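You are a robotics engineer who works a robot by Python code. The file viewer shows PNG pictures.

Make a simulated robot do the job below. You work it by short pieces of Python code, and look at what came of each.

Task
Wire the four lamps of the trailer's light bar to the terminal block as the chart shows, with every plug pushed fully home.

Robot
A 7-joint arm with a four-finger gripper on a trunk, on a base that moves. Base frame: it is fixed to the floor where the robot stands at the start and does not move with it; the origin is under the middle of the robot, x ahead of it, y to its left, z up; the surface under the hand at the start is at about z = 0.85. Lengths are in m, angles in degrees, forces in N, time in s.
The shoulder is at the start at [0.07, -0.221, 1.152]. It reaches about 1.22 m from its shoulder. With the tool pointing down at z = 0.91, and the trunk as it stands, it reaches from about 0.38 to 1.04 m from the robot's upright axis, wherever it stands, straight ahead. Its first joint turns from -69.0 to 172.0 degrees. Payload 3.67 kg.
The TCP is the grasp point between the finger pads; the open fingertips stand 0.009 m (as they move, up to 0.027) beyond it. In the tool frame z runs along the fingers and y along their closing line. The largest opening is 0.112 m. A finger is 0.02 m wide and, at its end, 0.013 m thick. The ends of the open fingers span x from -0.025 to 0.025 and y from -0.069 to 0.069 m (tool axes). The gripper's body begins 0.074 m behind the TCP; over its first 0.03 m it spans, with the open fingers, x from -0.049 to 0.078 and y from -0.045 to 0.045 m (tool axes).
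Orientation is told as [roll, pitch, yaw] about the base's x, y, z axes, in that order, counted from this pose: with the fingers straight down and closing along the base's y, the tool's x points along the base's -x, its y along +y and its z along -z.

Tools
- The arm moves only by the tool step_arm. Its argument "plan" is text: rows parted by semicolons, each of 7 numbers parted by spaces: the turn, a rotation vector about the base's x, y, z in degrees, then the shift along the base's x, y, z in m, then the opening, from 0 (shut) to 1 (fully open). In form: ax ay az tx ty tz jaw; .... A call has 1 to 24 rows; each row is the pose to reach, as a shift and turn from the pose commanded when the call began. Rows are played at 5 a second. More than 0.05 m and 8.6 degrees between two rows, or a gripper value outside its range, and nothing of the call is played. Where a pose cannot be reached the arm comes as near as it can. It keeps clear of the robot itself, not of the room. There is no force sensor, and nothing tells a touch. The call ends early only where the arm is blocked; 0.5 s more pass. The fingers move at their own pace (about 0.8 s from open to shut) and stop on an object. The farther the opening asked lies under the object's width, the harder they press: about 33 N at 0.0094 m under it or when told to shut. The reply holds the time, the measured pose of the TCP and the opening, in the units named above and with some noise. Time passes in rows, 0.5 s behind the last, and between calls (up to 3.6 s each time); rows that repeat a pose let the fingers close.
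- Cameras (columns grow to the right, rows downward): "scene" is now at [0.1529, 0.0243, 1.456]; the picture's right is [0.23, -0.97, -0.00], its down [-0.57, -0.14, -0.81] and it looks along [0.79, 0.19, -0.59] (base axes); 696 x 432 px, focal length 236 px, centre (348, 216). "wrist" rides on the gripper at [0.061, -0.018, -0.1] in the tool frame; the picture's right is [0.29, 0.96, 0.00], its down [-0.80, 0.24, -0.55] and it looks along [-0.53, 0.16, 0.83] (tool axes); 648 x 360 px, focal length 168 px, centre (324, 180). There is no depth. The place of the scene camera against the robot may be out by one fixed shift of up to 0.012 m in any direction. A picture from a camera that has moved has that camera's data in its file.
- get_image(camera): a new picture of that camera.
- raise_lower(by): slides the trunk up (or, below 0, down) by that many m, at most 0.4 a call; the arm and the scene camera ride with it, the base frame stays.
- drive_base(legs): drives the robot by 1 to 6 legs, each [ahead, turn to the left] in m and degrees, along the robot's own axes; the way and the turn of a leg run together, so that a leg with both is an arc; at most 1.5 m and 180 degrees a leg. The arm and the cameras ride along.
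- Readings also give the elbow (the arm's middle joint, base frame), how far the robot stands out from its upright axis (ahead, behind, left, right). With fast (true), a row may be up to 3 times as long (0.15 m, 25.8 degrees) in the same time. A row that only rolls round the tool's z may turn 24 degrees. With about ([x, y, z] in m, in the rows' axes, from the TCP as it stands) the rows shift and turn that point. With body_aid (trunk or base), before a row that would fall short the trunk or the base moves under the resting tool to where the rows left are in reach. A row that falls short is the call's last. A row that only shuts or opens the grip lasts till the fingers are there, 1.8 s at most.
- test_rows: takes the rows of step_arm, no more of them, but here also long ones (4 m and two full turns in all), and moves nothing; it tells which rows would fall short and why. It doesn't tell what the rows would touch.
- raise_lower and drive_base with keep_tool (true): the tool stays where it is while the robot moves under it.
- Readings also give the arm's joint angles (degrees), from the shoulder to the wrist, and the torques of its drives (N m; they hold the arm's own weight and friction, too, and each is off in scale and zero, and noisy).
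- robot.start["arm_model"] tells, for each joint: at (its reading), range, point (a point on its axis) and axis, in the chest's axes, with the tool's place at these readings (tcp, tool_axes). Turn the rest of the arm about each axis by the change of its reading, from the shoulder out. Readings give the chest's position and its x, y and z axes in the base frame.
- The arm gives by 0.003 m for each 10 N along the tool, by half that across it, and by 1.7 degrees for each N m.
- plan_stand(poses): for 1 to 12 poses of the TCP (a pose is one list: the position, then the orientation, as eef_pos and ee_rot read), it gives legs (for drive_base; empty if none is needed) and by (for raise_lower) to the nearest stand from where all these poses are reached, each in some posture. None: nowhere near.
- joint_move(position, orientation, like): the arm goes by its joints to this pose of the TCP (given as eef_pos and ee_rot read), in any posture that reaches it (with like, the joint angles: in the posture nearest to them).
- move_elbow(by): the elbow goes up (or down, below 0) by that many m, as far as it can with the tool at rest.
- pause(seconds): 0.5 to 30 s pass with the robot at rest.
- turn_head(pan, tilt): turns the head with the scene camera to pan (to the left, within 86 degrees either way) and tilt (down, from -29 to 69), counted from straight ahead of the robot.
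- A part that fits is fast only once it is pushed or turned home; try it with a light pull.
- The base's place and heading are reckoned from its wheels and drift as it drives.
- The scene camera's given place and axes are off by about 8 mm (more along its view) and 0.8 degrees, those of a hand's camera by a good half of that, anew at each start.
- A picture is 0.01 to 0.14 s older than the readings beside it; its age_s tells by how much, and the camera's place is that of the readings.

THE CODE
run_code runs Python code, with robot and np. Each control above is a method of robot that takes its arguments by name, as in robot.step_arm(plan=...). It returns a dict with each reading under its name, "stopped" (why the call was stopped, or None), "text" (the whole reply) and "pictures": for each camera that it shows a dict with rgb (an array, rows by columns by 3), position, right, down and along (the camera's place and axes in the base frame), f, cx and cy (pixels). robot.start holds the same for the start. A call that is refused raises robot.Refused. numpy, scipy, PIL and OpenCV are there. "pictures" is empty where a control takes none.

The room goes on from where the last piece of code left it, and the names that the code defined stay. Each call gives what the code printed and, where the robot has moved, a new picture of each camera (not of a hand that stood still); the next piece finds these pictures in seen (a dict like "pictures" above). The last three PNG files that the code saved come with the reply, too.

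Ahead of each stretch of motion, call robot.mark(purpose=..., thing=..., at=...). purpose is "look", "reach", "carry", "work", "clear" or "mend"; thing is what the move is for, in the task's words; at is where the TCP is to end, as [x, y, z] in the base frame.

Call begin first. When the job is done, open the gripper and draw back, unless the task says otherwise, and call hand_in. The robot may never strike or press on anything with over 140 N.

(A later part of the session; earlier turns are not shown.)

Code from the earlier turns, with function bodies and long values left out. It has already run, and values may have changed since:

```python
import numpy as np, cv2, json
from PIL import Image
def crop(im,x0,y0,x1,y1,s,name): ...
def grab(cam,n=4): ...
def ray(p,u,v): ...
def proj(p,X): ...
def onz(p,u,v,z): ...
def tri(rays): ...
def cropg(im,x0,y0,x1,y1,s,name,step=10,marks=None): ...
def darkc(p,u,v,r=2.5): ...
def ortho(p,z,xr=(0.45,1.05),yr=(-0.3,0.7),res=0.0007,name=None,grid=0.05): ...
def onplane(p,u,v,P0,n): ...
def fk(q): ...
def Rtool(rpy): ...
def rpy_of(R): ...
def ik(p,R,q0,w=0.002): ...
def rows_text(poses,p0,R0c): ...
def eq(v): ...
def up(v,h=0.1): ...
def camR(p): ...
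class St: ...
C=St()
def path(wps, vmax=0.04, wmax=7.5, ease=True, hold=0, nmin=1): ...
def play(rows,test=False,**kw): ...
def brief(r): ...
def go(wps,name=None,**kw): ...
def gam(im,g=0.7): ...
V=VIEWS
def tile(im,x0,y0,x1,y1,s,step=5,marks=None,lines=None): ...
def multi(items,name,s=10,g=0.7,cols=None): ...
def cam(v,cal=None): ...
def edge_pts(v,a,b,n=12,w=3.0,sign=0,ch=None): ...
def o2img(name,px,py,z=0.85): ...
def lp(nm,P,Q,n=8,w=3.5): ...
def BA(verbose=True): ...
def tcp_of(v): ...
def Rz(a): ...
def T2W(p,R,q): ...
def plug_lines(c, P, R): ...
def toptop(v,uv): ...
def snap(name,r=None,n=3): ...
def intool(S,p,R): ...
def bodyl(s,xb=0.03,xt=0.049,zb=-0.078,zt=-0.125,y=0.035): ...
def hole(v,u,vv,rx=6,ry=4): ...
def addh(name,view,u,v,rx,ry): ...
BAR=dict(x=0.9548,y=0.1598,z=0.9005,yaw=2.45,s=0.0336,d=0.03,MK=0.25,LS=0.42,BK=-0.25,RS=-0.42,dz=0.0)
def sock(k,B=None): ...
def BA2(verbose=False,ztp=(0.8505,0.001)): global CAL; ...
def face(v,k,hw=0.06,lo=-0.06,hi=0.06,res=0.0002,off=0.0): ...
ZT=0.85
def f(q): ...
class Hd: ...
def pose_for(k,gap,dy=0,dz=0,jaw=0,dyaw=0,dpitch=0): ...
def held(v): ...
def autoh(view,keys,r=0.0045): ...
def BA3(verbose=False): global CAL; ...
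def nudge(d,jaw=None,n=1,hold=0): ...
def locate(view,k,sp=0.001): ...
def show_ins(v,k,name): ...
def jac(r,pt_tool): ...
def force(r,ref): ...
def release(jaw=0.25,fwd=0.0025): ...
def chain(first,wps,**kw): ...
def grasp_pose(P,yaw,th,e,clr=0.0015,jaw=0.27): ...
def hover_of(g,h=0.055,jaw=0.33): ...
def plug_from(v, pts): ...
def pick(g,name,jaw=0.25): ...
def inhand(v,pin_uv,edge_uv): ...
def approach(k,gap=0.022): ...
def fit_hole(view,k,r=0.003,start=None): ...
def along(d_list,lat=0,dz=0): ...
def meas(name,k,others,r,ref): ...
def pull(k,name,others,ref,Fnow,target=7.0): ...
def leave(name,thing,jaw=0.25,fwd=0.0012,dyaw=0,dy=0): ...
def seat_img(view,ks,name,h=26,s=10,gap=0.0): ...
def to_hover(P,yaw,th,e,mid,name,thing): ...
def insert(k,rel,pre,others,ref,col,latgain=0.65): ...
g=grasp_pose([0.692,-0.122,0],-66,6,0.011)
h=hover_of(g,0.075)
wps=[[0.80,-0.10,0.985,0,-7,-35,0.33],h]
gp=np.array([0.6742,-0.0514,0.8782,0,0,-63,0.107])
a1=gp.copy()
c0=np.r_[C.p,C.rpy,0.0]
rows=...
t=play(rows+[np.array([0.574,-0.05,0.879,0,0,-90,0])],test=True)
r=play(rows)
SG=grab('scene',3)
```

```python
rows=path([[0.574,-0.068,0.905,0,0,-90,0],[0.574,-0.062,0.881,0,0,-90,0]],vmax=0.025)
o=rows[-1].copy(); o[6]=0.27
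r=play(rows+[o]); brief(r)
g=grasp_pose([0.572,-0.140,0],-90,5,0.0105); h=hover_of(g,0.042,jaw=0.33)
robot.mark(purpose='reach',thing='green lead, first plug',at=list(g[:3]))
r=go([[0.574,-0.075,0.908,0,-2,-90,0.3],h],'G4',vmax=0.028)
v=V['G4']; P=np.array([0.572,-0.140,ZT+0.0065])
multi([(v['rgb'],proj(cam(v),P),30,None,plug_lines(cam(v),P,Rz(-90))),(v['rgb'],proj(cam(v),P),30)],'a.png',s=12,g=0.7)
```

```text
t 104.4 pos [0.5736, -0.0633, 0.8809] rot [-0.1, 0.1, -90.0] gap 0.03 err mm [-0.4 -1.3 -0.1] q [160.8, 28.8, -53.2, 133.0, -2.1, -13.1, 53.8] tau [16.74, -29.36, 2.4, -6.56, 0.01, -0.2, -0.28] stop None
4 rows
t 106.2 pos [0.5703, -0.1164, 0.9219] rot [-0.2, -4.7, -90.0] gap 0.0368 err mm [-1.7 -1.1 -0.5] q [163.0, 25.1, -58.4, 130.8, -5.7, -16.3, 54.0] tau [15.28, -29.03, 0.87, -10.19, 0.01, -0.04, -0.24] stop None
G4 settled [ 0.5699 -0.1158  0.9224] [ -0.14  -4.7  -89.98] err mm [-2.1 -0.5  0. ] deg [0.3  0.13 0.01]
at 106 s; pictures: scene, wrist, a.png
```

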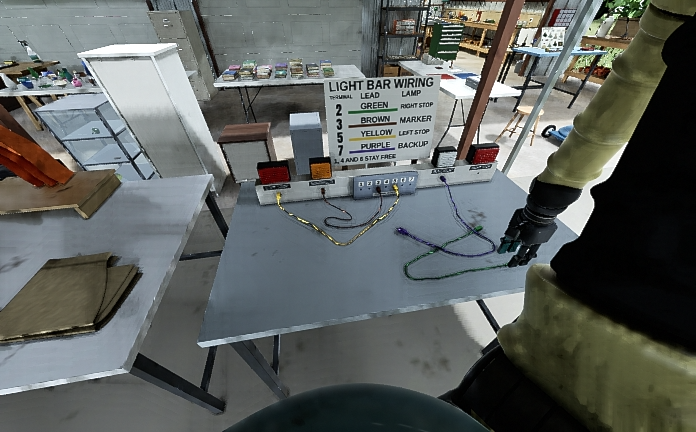

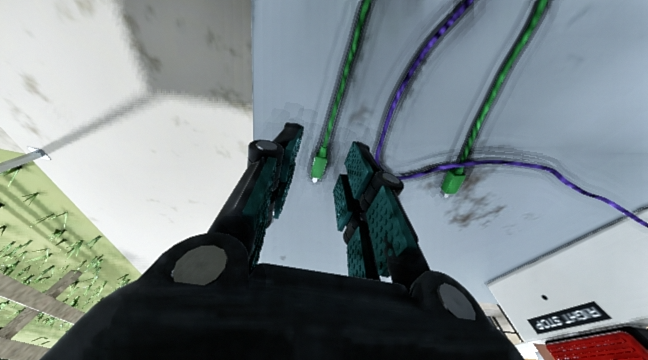

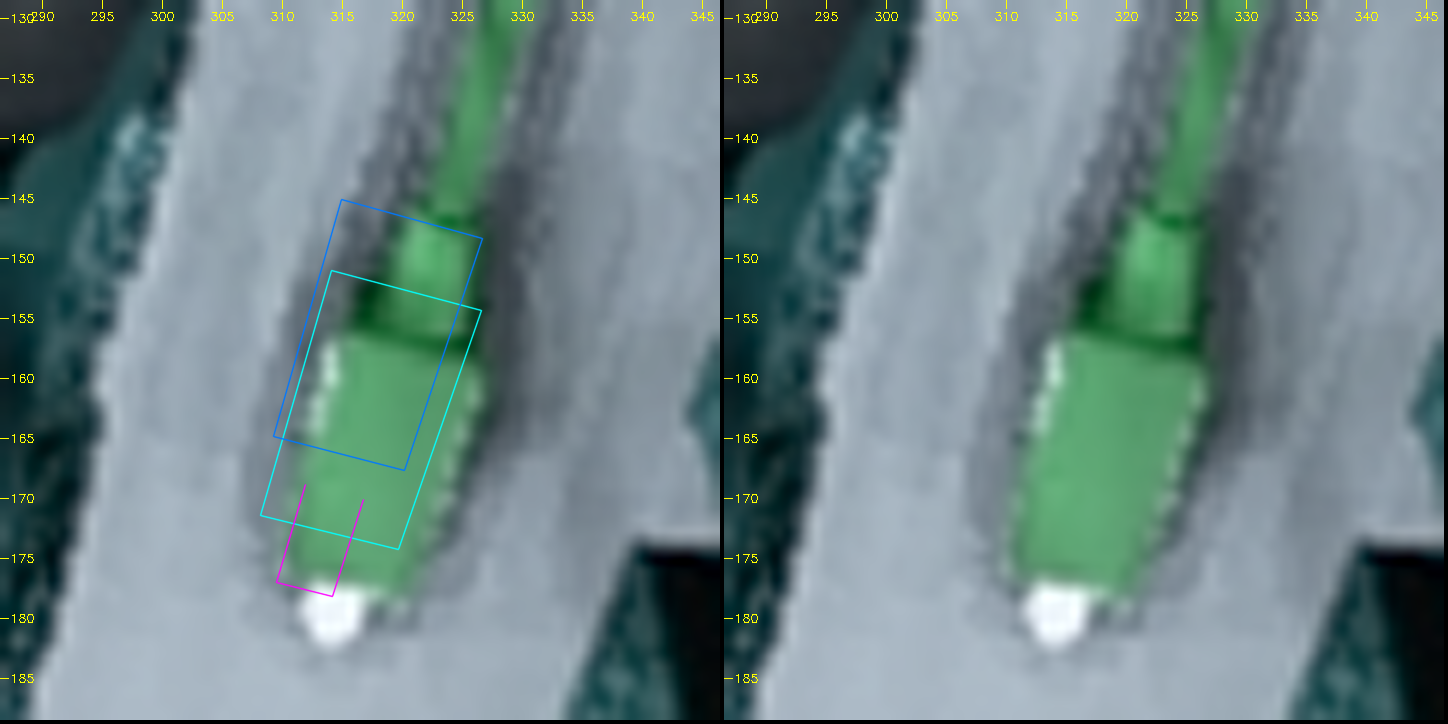

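```python
P,yaw=plug_from(V['G4'],[(313.8,155.7),(326.8,158.6),(321.2,178.9),(309.8,176.4)])
g=grasp_pose(P,yaw,5,0.0105); print(g.round(4))
r=pick(g,'G5')
```

```text
plug [ 0.5744 -0.1459  0.8565] -85.9 sides [0.0136 0.0271 0.0131 0.0269]
[  0.5726  -0.1213   0.8804   0.      -5.     -85.87     0.27  ]
t 107.5 pos [0.5704, -0.1205, 0.8813] rot [0.0, -4.7, -85.9] gap 0.0132 err mm [-2.2  0.8  0.9] q [160.4, 29.7, -57.4, 130.2, -7.4, -11.4, 51.4] tau [15.2, -29.86, 0.83, -8.98, -0.02, -0.12, -0.29] stop None
G5 settled [ 0.5711 -0.1208  0.8813] [-3.000e-02 -4.790e+00 -8.615e+01] err mm [-1.5  0.5  1. ] deg [ 0.21  0.04 -0.28]
at 108 s; pictures: scene, wrist, a.png
```

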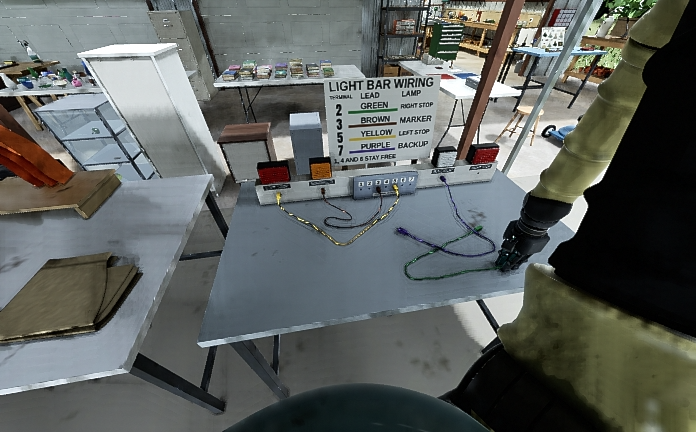

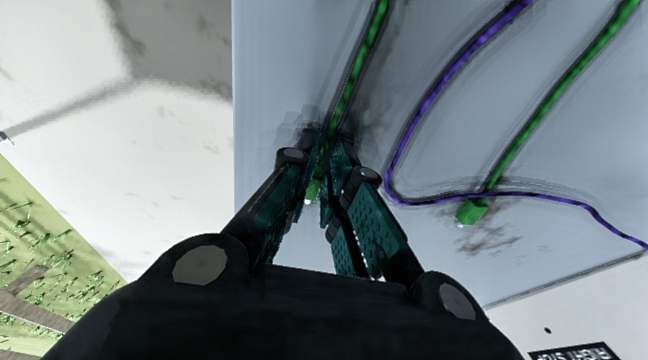

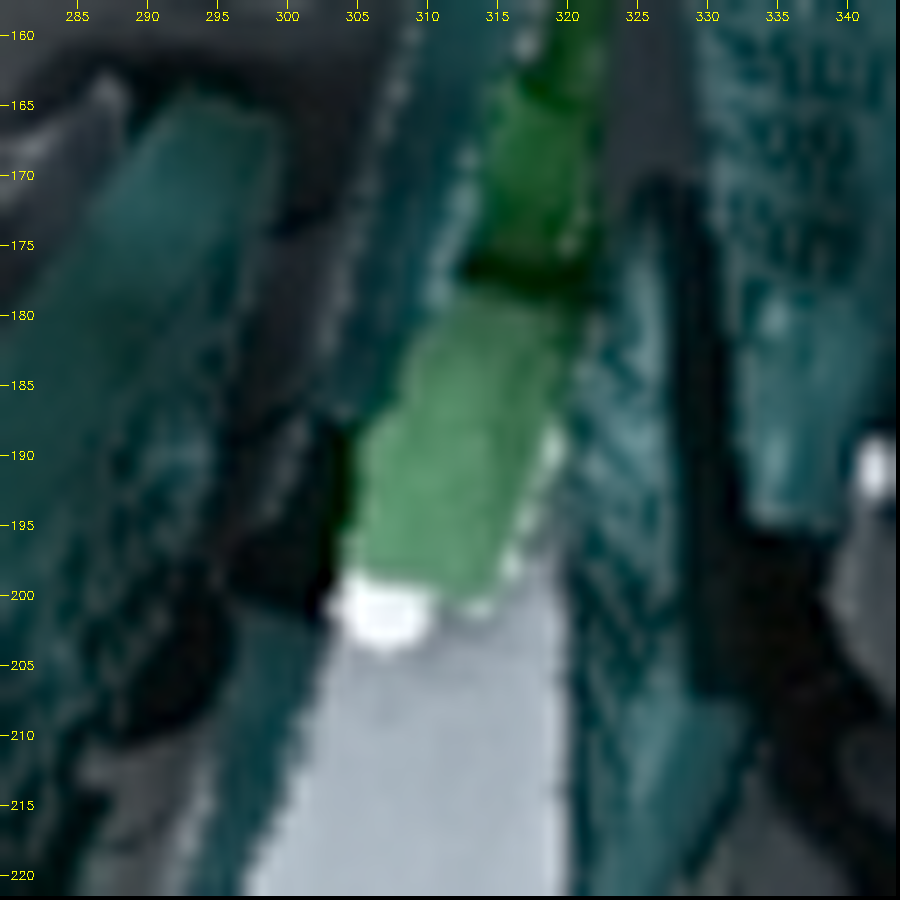

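```python
inhand(V['G5'],(307,203.8),(310,200.2))
w=approach('2'); mid=pose_for('2',0.058,dy=0.010,dz=0.022); mid[5]-=2
p=C.p.copy()
wps=[[p[0]+0.002,p[1]+0.03,0.95,0,-5,-83,0],[0.61,0.06,1.04,0,-5,-60,0],[0.70,0.225,1.055,0,-5,-28,0],mid,w]
t=play(path(wps),test=True); print(w.round(4),t,len(path(wps)))
if 'every row' in t:
    robot.mark(purpose='carry',thing='green plug to terminal 2',at=list(pose_for('2',0)[:3]))
    r=go(wps,'G6'); print(r['chest axes'][2])
    fit_hole('G6','2'); rel,ax=locate('G6','2'); show_ins(V['G6'],'2','a.png')
    Image.fromarray(tile(V['G6']['rgb'],0,0,648,360,2.5,step=0,marks=[proj(cam(V['G6']),sock(k)) for k in ['1','4','6','7']])).save('b.png')
```

```text
F tool [-0.0358  0.      0.0274] seen y 0.0009 pin 0.011 axis [-0.997  0.     0.083] det 1.0 dz -0.0005
[ 0.8946  0.2234  0.9236  0.     -5.1874  2.3645  0.    ] every row is in reach 19
19 rows
t 111.8 pos [0.8926, 0.2218, 0.9248] rot [-0.2, -5.1, 2.6] gap 0.0132 err mm [-2.  -1.6  1.2] q [142.7, 19.5, -10.5, 105.4, -17.3, -30.0, 11.7] tau [36.57, -14.32, 5.57, -15.33, -0.2, 0.1, -0.14] stop None
G6 settled [0.8937 0.2221 0.9243] [-0.16 -4.98  2.53] err mm [-0.9 -1.3  0.7] deg [-0.16  0.2   0.15]
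[0.0, -0.0001, 1.0]
2 G6 [ 3.0541e+02  2.1140e+02  8.8590e+01 -1.8000e+00  1.0200e+00  1.8000e-01] pred [304.81 210.54]
G6 F rel socket (along,left,up) mm [-23.42  -1.57  -0.28] axis yaw/up deg [0.14 0.17] corr [-0.56 -0.78  0.08] true-cmd [-1.26 -1.64  0.07] cost 0.5
at 112 s; pictures: scene, wrist, a.png, b.png
```

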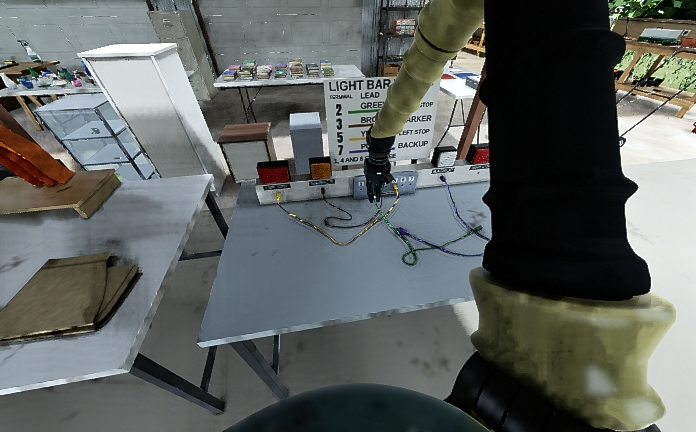

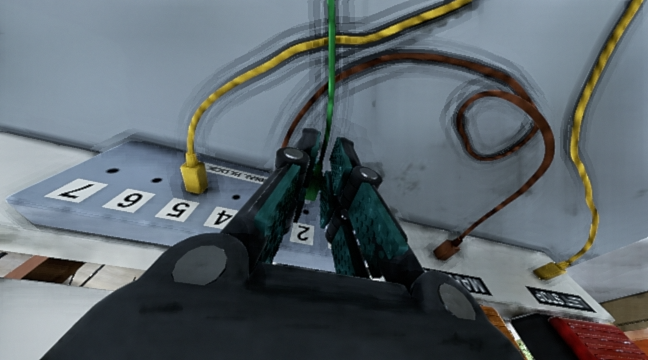

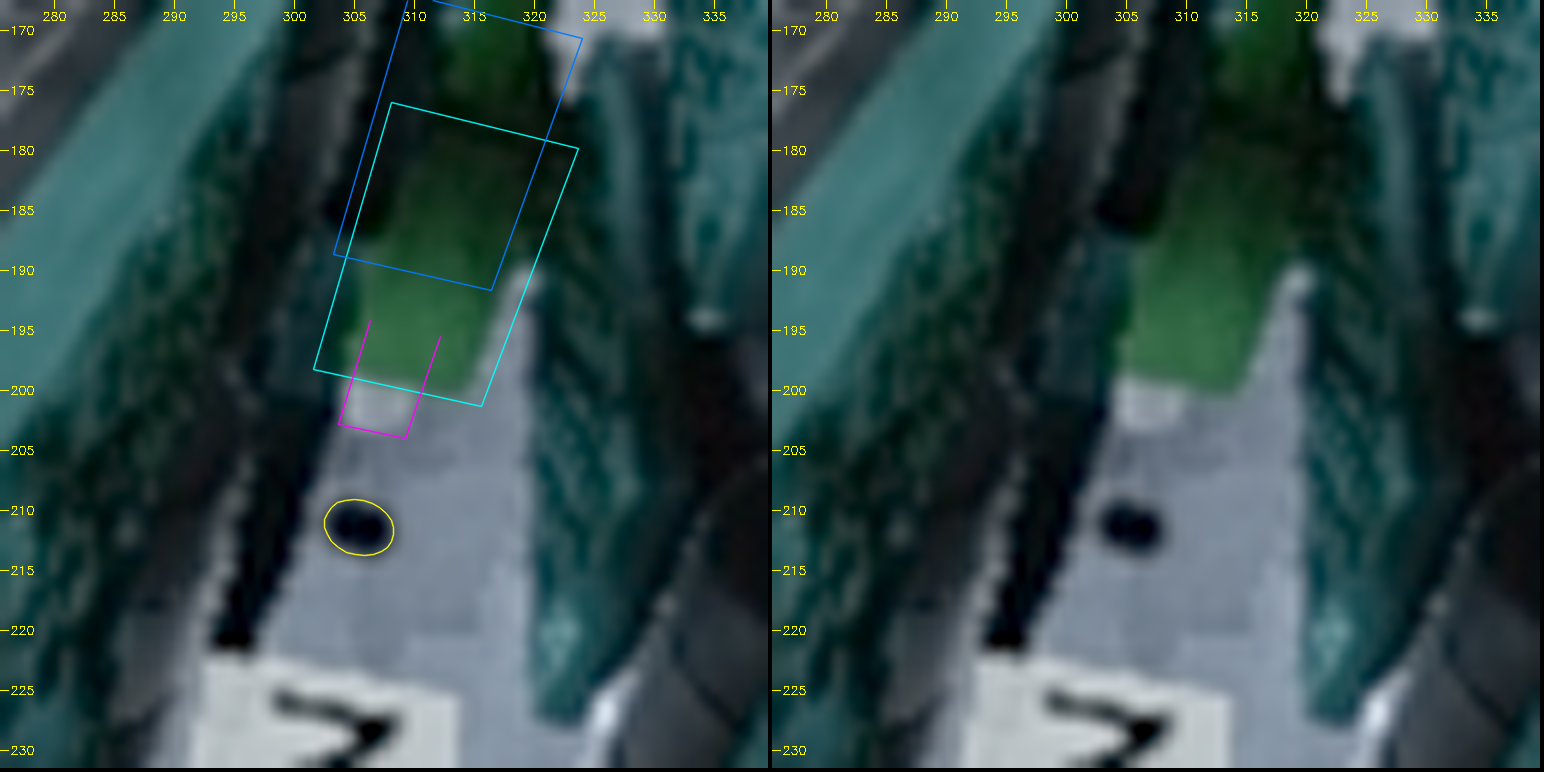

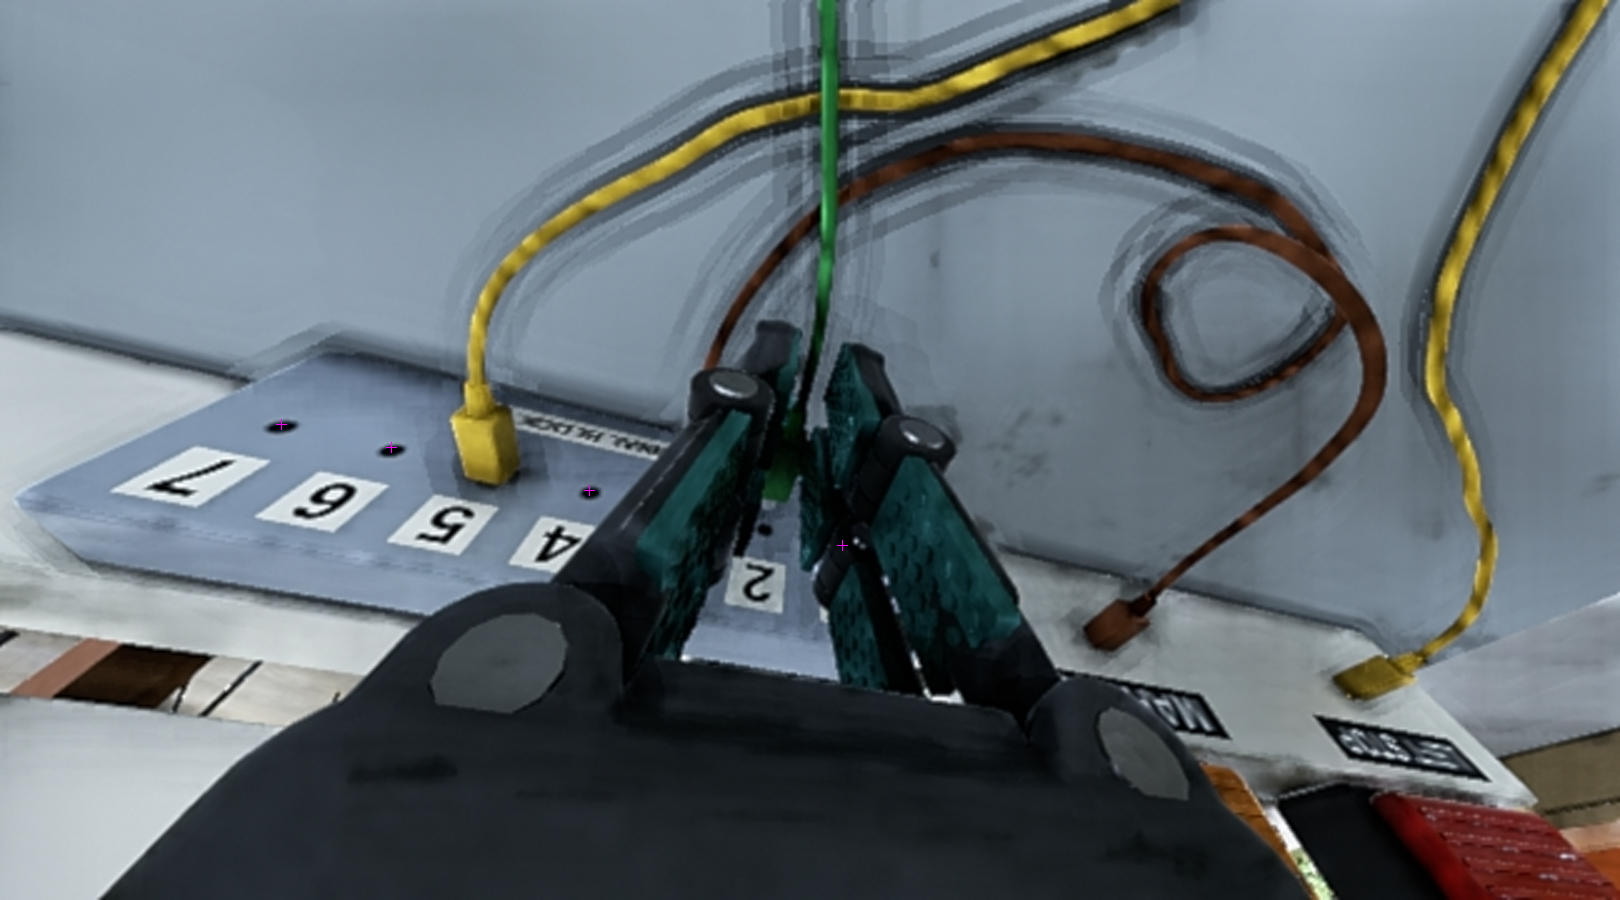

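```python
snap('G6b',V['G6']['read']); fit_hole('G6b','2'); autoh('G6b',['4','6','7'],r=0.005); rel,ax=locate('G6b','2')
REF=V['G6']['read']
res=insert('2',rel,'G7',['4','6','7'],REF,'green')
SG=grab('scene',4); cropg(gam(SG['rgb']),360,195,510,285,9,'b.png')
```

```text
G6b settled [0.8937 0.2221 0.9243] [-0.16 -4.98  2.53] err mm [-0.9 -1.3  0.7] deg [-0.16  0.2   0.15]
2 G6b [ 3.0541e+02  2.1141e+02  9.2440e+01 -1.5100e+00  1.0200e+00  1.8000e-01] pred [304.81 210.54]
4 [235.7  196.76] [0.46 1.2 ] | 6 [156.31 179.9 ] [0.37 1.41] | 7 [112.26 170.37] [0.27 1.35] | 
G6b F rel socket (along,left,up) mm [-23.37  -1.53  -0.39] axis yaw/up deg [0.06 0.17] corr [-0.58 -0.84  0.2 ] true-cmd [-1.21 -1.59 -0.04] cost 2.5
t 112.6 pos [0.9083, 0.2243, 0.9241] rot [-0.1, -4.8, 2.6] gap 0.0132 err mm [-3.1 -0.7  0.7] q [141.5, 19.8, -9.8, 102.8, -17.0, -31.6, 11.3] tau [37.84, -14.24, 4.53, -20.23, -0.36, 1.69, -0.2] stop None
G7a settled [0.9092 0.2245 0.924 ] [-0.11 -4.85  2.54] err mm [-2.2 -0.6  0.6] deg [-0.12  0.33  0.17]
force by hand (along,left,up) N [ 7.  -0.9 -0.3] M [0.04 0.02 0.02] res [-0.11  0.29 -0.77 -0.68  0.1  -0.02 -0.08]
4 [233.26 184.27] [0.91 0.79] | 6 [148.19 165.26] [1.09 0.95] | 7 [100.57 154.54] [1.09 0.95] | 
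G7a F rel socket (along,left,up) mm [-7.87  0.07 -0.46] axis yaw/up deg [0.15 0.05] corr [-0.76 -0.67 -0.11] true-cmd [-2.55 -1.09  0.18] cost 0.8
t 113.6 pos [0.9156, 0.2252, 0.9251] rot [-0.3, -3.6, 2.4] gap 0.0132 err mm [-10.   -0.6   1.7] q [140.4, 20.0, -9.2, 100.7, -16.6, -34.2, 11.0] tau [41.72, -15.99, 8.76, -38.56, -0.71, 8.6, -0.34] stop None
G7b settled [0.9166 0.2241 0.9245] [-0.26 -3.58  2.34] err mm [-9.  -1.7  1.1] deg [-0.33  1.6  -0.04]
force by hand (along,left,up) N [36.3  2.5 -3.7] M [0.05 0.09 0.01] res [-1.08  1.06 -0.31 -2.97  0.14 -0.11 -0.09]
4 [233.1  178.96] [0.06 0.69] | 6 [146.22 159.18] [0.52 0.91] | 7 [ 97.63 148.03] [0.72 0.92] | 
G7b F rel socket (along,left,up) mm [-1.55  0.08 -0.35] axis yaw/up deg [-0.06 -1.23] corr [ 0.26 -0.56 -0.57] true-cmd [-9.88 -1.36  1.07] cost 0.6
t 114.3 pos [0.9149, 0.2242, 0.9229] rot [-0.2, -5.5, 2.2] gap 0.0132 err mm [ 2.7 -1.1 -0.5] q [141.3, 19.5, -9.9, 102.5, -16.7, -31.2, 11.5] tau [36.66, -13.84, 7.24, -10.3, 0.17, -1.73, -0.33] stop None
G7c settled [0.9151 0.2241 0.924 ] [-0.32 -5.37  2.21] err mm [ 2.9 -1.1  0.5] deg [-0.31 -0.2  -0.19]
force by hand (along,left,up) N [-8.9  2.5  2.4] M [ 0.   -0.01  0.06] res [ 0.34  1.01  0.11  0.31 -0.02  0.01 -0.03]
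4 [232.95 179.27] [-0.51  0.72] | 6 [146.27 159.9 ] [-0.74  1.04] | 7 [ 97.7  148.92] [-1.15  1.02] | 
G7c F rel socket (along,left,up) mm [-1.75  0.2  -0.43] axis yaw/up deg [-0.23  0.57] corr [ 0.13 -0.6   0.27] true-cmd [ 2.5  -0.63 -0.19] cost 1.9
at 114 s; pictures: scene, wrist, a.png, b.png
```

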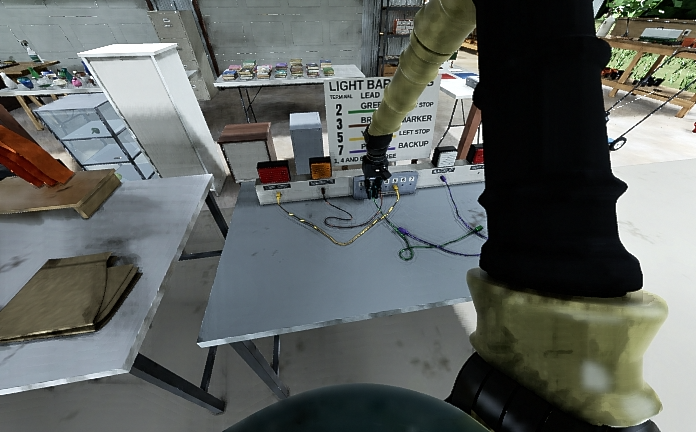

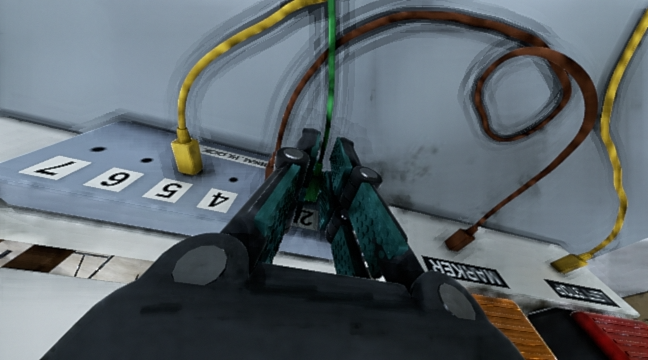

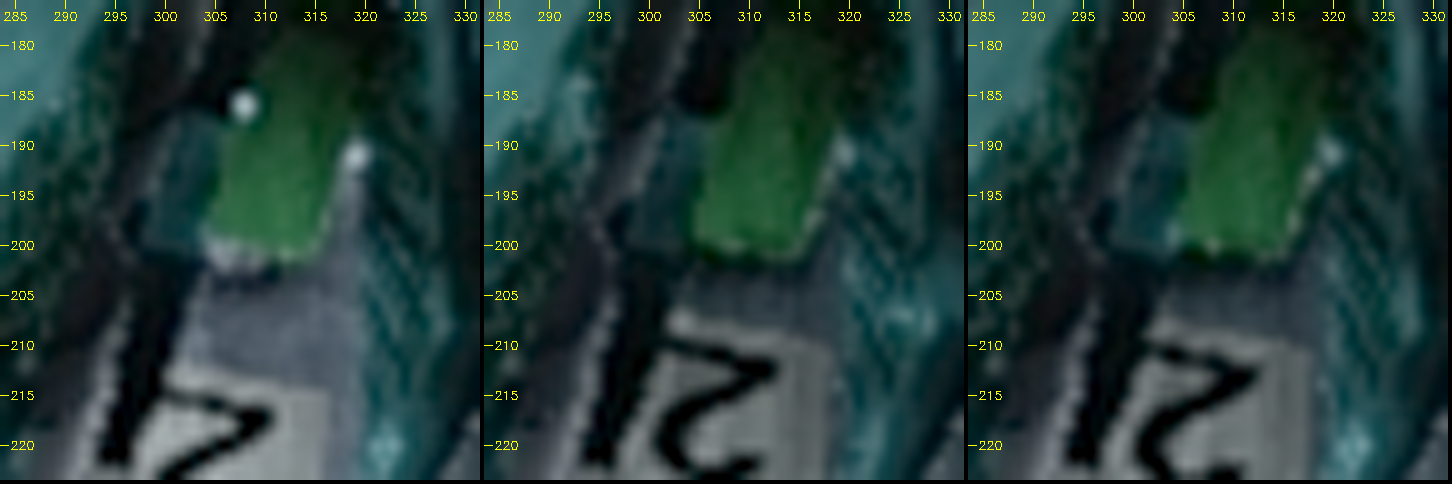

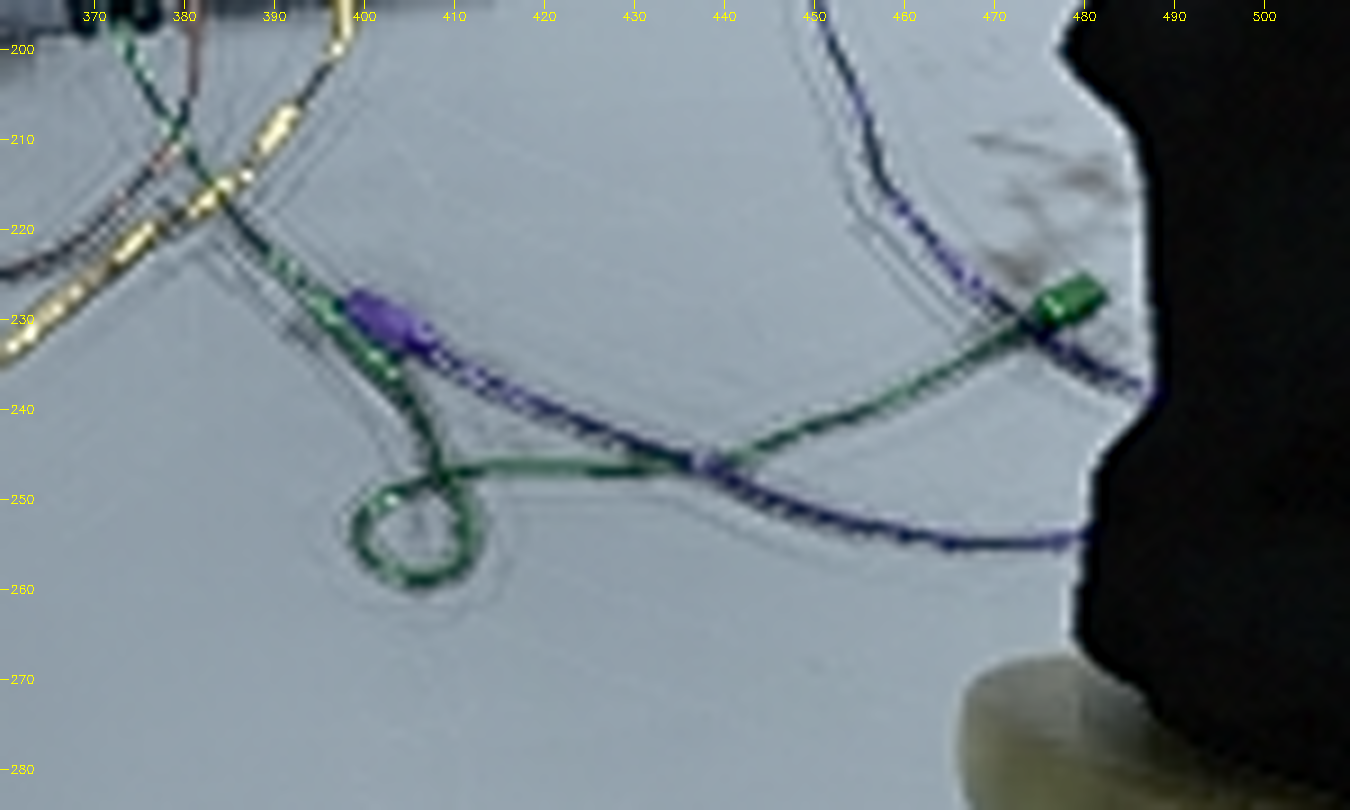

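```python
rel_=release(0.185,0.002); p=rel_[-1][:3]; Rb=Rz(BAR['yaw'])
up1=np.r_[p+Rb@[-0.003,0,0.022],C.rpy,0.185]; up2=np.r_[p+Rb@[-0.022,-0.002,0.046],C.rpy+[0,0,3],0.24]
robot.mark(purpose='clear',thing='green plug in terminal 2',at=list(up2[:3]))
r=play(rel_+[up1,up2]); brief(r); snap('G8',r)
r=to_hover([0.753,0.144,0],42,5,0.0105,[[0.80,0.165,0.968,0,-5,24,0.3]],'H1','purple lead, second plug')
ortho(cam(V['H1']),0.856,xr=(0.66,0.82),yr=(0.06,0.24),res=0.0002,grid=0.02,name='b.png')
```

```text
t 116.5 pos [0.891, 0.2223, 0.969] rot [0.0, -5.0, 5.1] gap 0.0272 err mm [-1.3 -0.1 -0.4] q [147.0, 19.5, -10.5, 105.4, -17.5, -34.2, 9.1] tau [34.42, -15.39, 5.95, -16.47, -0.14, 0.22, -0.33] stop None
G8 settled [0.8914 0.2227 0.9713] [-0.07 -4.94  5.19] err mm [-0.9  0.2  1.9] deg [-0.09  0.24 -0.18]
every row is in reach
6 rows
t 119.0 pos [0.7354, 0.1253, 0.9358] rot [-0.1, -5.1, 41.9] gap 0.0362 err mm [ 0.8 -2.2  0.4] q [161.3, 31.2, -21.4, 125.7, -39.0, -25.8, -18.7] tau [23.54, -23.79, 10.56, -11.14, -0.07, 0.0, -0.3] stop None
H1 settled [0.7361 0.1261 0.9353] [-2.000e-02 -5.040e+00  4.187e+01] err mm [ 1.5 -1.4 -0. ] deg [ 0.01 -0.05 -0.13]
at 119 s; pictures: scene, wrist, a.png, b.png
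```

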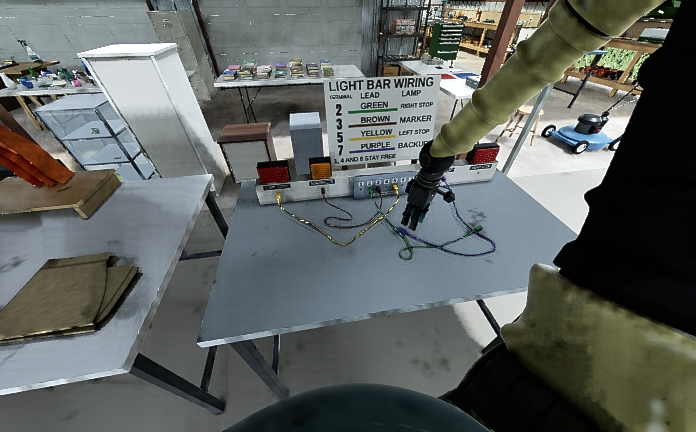

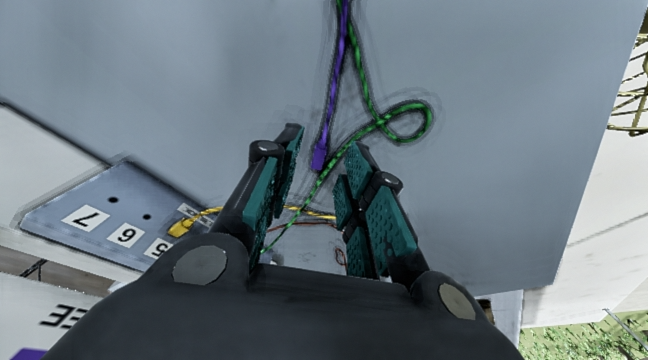

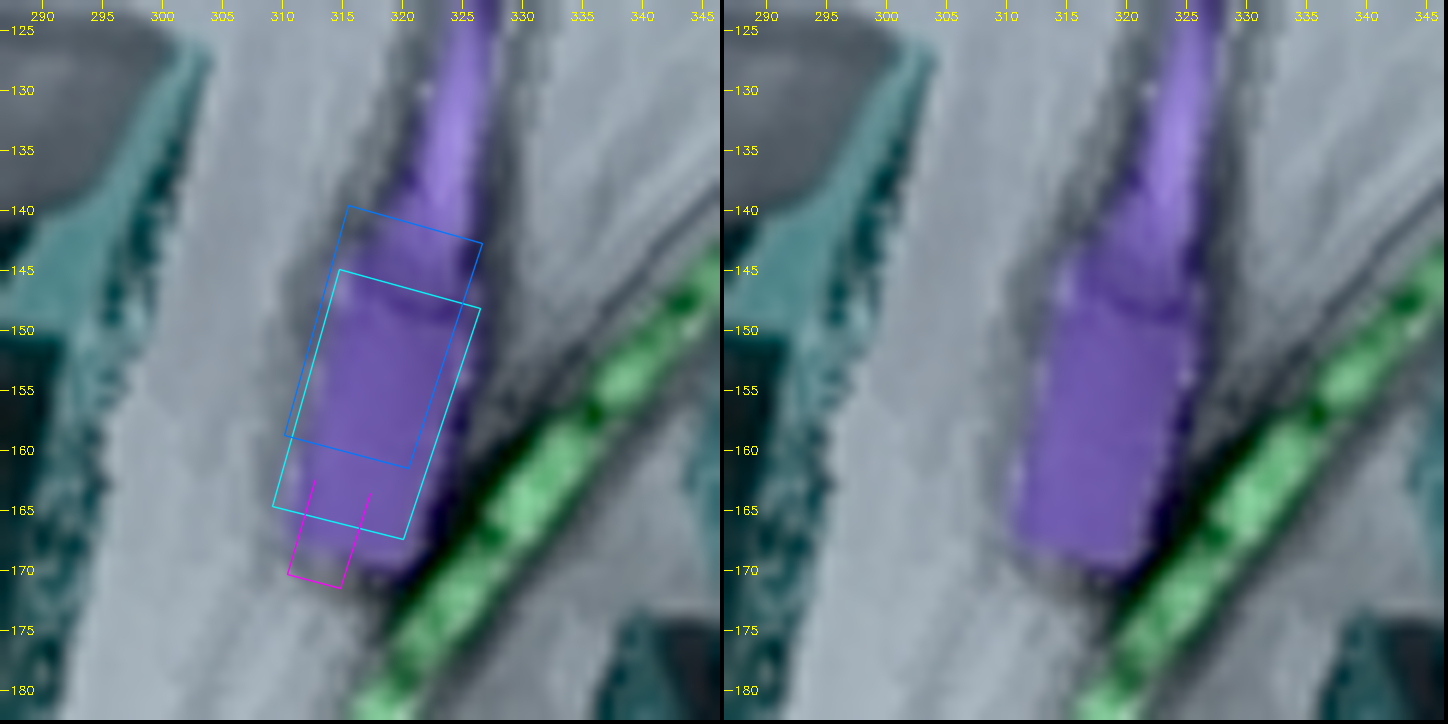

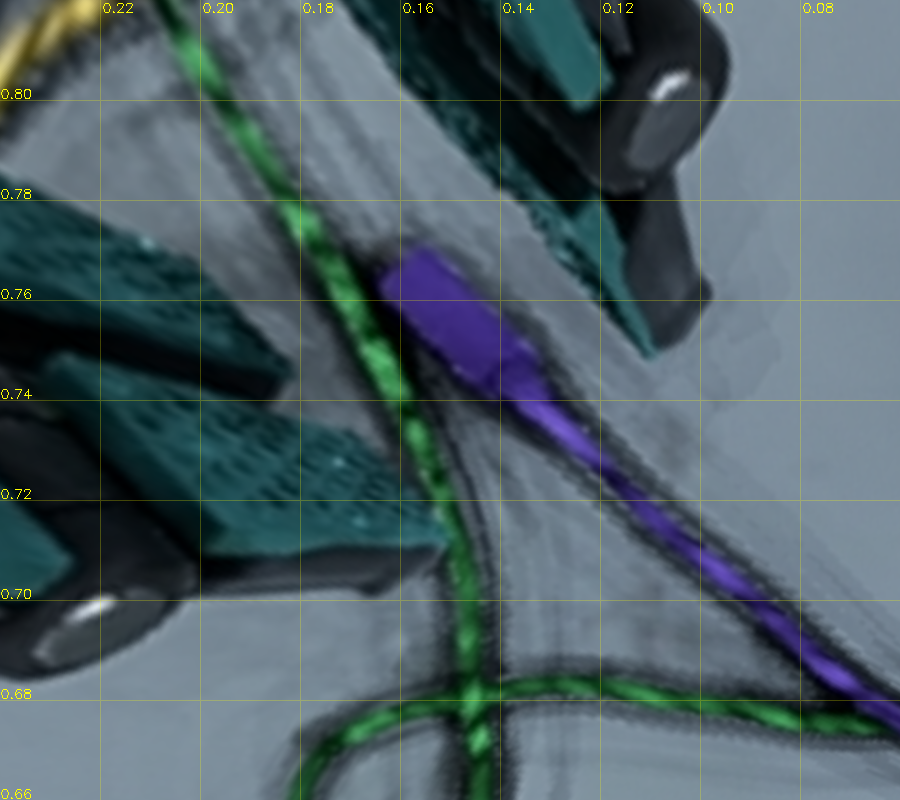

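```python
P,yaw=plug_from(V['H1'],[(314.3,146.8),(326.3,149.3),(321.3,170.8),(310,168.3)])
g=grasp_pose(P,yaw,8,0.0125,jaw=0.19); g[:3]+=Rz(yaw)[:,1]*-0.0008; print(g.round(4))
robot.mark(purpose='reach',thing='purple lead, second plug',at=list(g[:3]))
a1=g.copy(); a1[2]+=0.022
r=go([a1,g],'H2',vmax=0.016)
v=V['H2']; multi([(v['rgb'],(318,185),45)],'a.png',s=10,g=0.6)
```

```text
plug [0.7554 0.148  0.8565] 46.5 sides [0.0131 0.0289 0.0136 0.0284]
[ 0.7364  0.1268  0.8815  0.     -8.     46.4745  0.19  ]
5 rows
t 121.3 pos [0.7343, 0.1245, 0.8817] rot [0.1, -7.8, 46.3] gap 0.0207 err mm [-2.1 -2.3  0.2] q [156.0, 34.1, -21.6, 125.9, -42.6, -18.1, -21.5] tau [24.93, -24.76, 9.91, -9.18, -0.16, 0.19, -0.33] stop None
H2 settled [0.7346 0.1249 0.8827] [ 0.09 -7.86 46.42] err mm [-1.8 -1.9  1.2] deg [-0.04  0.16 -0.04]
at 121 s; pictures: scene, wrist, a.png
```

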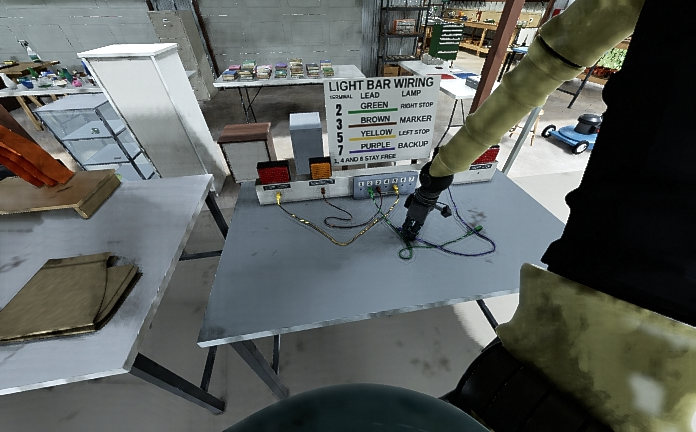

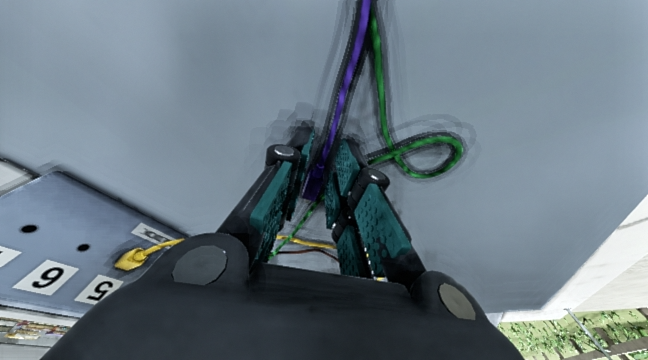

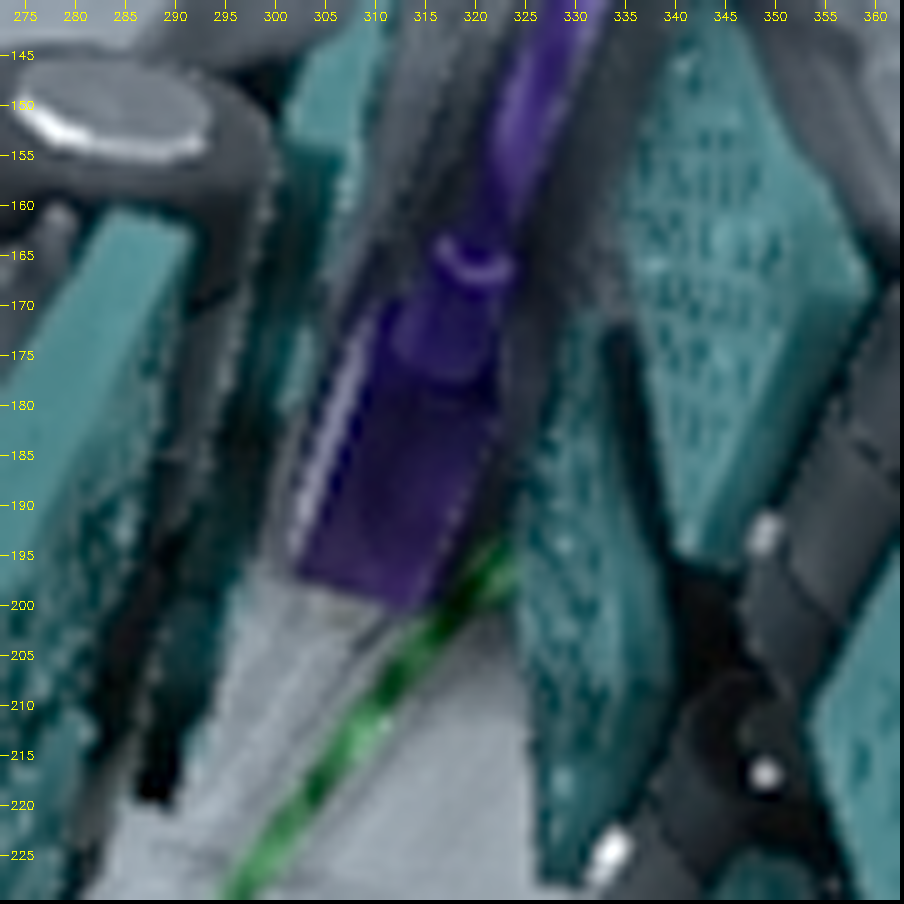

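```python
c0=np.r_[C.p,C.rpy,0.0]; r=play([c0]); brief(r); v=snap('H3',r)
multi([(v['rgb'],(312,195),32)],'a.png',s=14,g=0.6)
```

```text
t 121.9 pos [0.7356, 0.126, 0.8824] rot [0.1, -7.8, 46.3] gap 0.0132 err mm [-0.8 -0.8  0.9] q [155.9, 34.1, -21.5, 125.8, -42.5, -18.2, -21.5] tau [23.89, -24.92, 10.57, -8.29, -0.02, 0.28, -0.27] stop None
H3 settled [0.7356 0.1243 0.883 ] [ 0.14 -7.86 46.39] err mm [-0.8 -2.5  1.5] deg [-0.    0.2  -0.07]
at 122 s; pictures: scene, wrist, a.png
```

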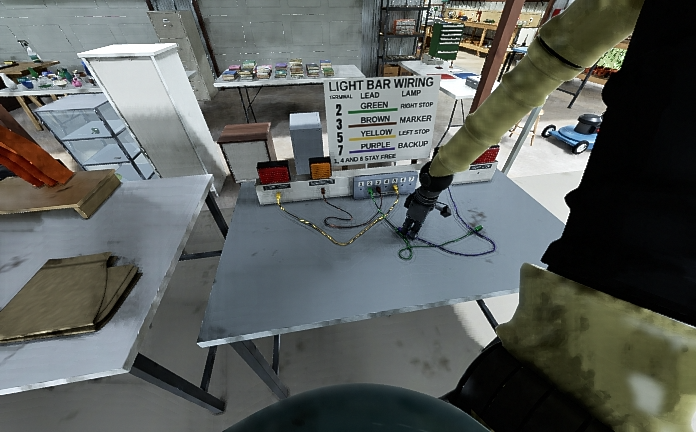

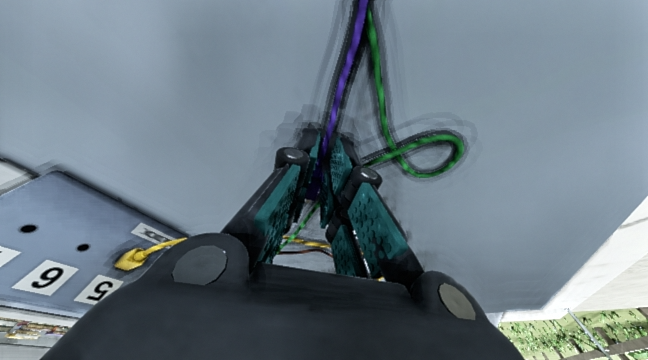

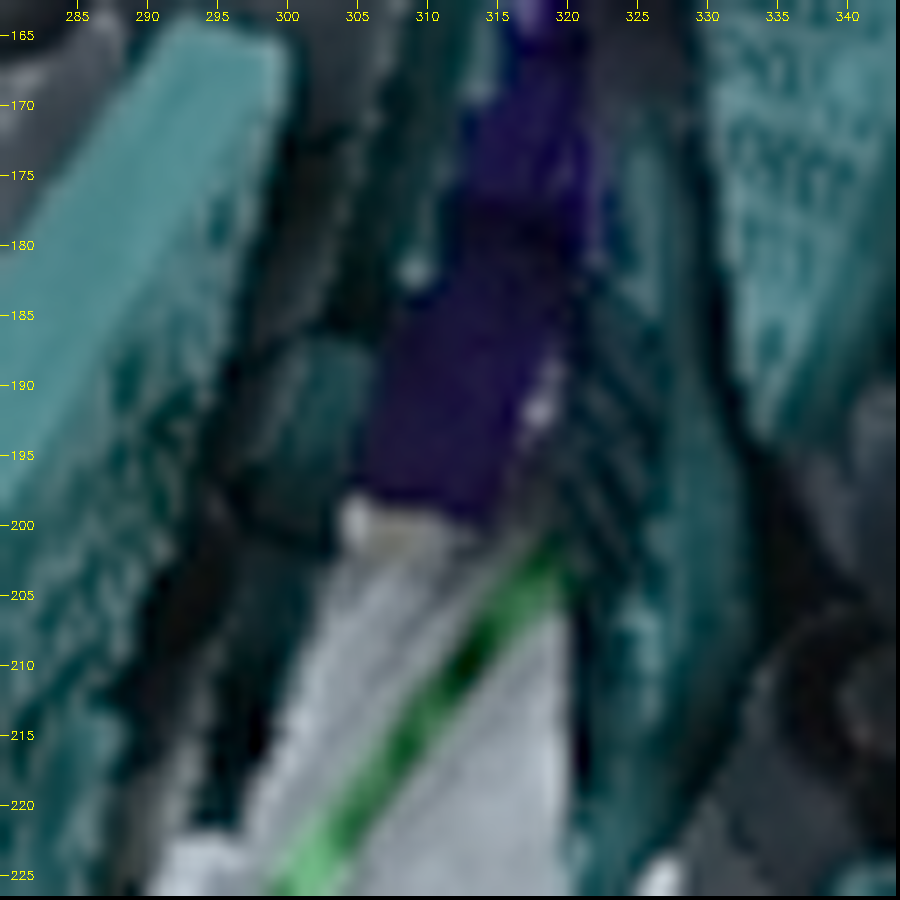

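```python
inhand(V['H3'],(307,202.8),(310,199.5))
p=C.p.copy()
wps=[[p[0]-0.006,p[1]-0.012,0.95,0,-8,44,0],[0.735,0.05,1.09,0,-8,28,0],[0.83,0.04,1.20,0,-8,10,0]]
w=approach('7')
t=play(path(wps+[w]),test=True); print(t,len(path(wps+[w])))
if 'every row' in t:
    robot.mark(purpose='carry',thing='purple plug to terminal 7, lifting its lead off the green plug',at=list(pose_for('7',0)[:3]))
    r=go(wps,'H4'); SH=grab('scene',4); cropg(gam(SH['rgb']),360,130,530,290,7,'b.png')
    ortho(cam(V['H4']),0.856,xr=(0.6,1.0),yr=(-0.25,0.3),res=0.0005,name='a.png')
```

```text
F tool [-0.0378  0.      0.0311] seen y 0.0011 pin 0.0116 axis [-0.991  0.     0.137] det 1.0 dz -0.0009
every row is in reach 18
11 rows
t 124.7 pos [0.8309, 0.0373, 1.2008] rot [-0.1, -8.1, 10.0] gap 0.0132 err mm [ 0.9 -2.7  0.8] q [159.2, 2.6, -45.0, 103.7, 21.2, -54.3, -44.3] tau [27.07, -14.82, -4.58, -22.07, 0.02, 0.12, -0.27] stop None
H4 settled [0.8315 0.0388 1.2015] [ 1.000e-02 -8.160e+00  1.005e+01] err mm [ 1.5 -1.2  1.5] deg [ 0.04 -0.16  0.05]
at 127 s; pictures: scene, wrist, b.png, a.png
```

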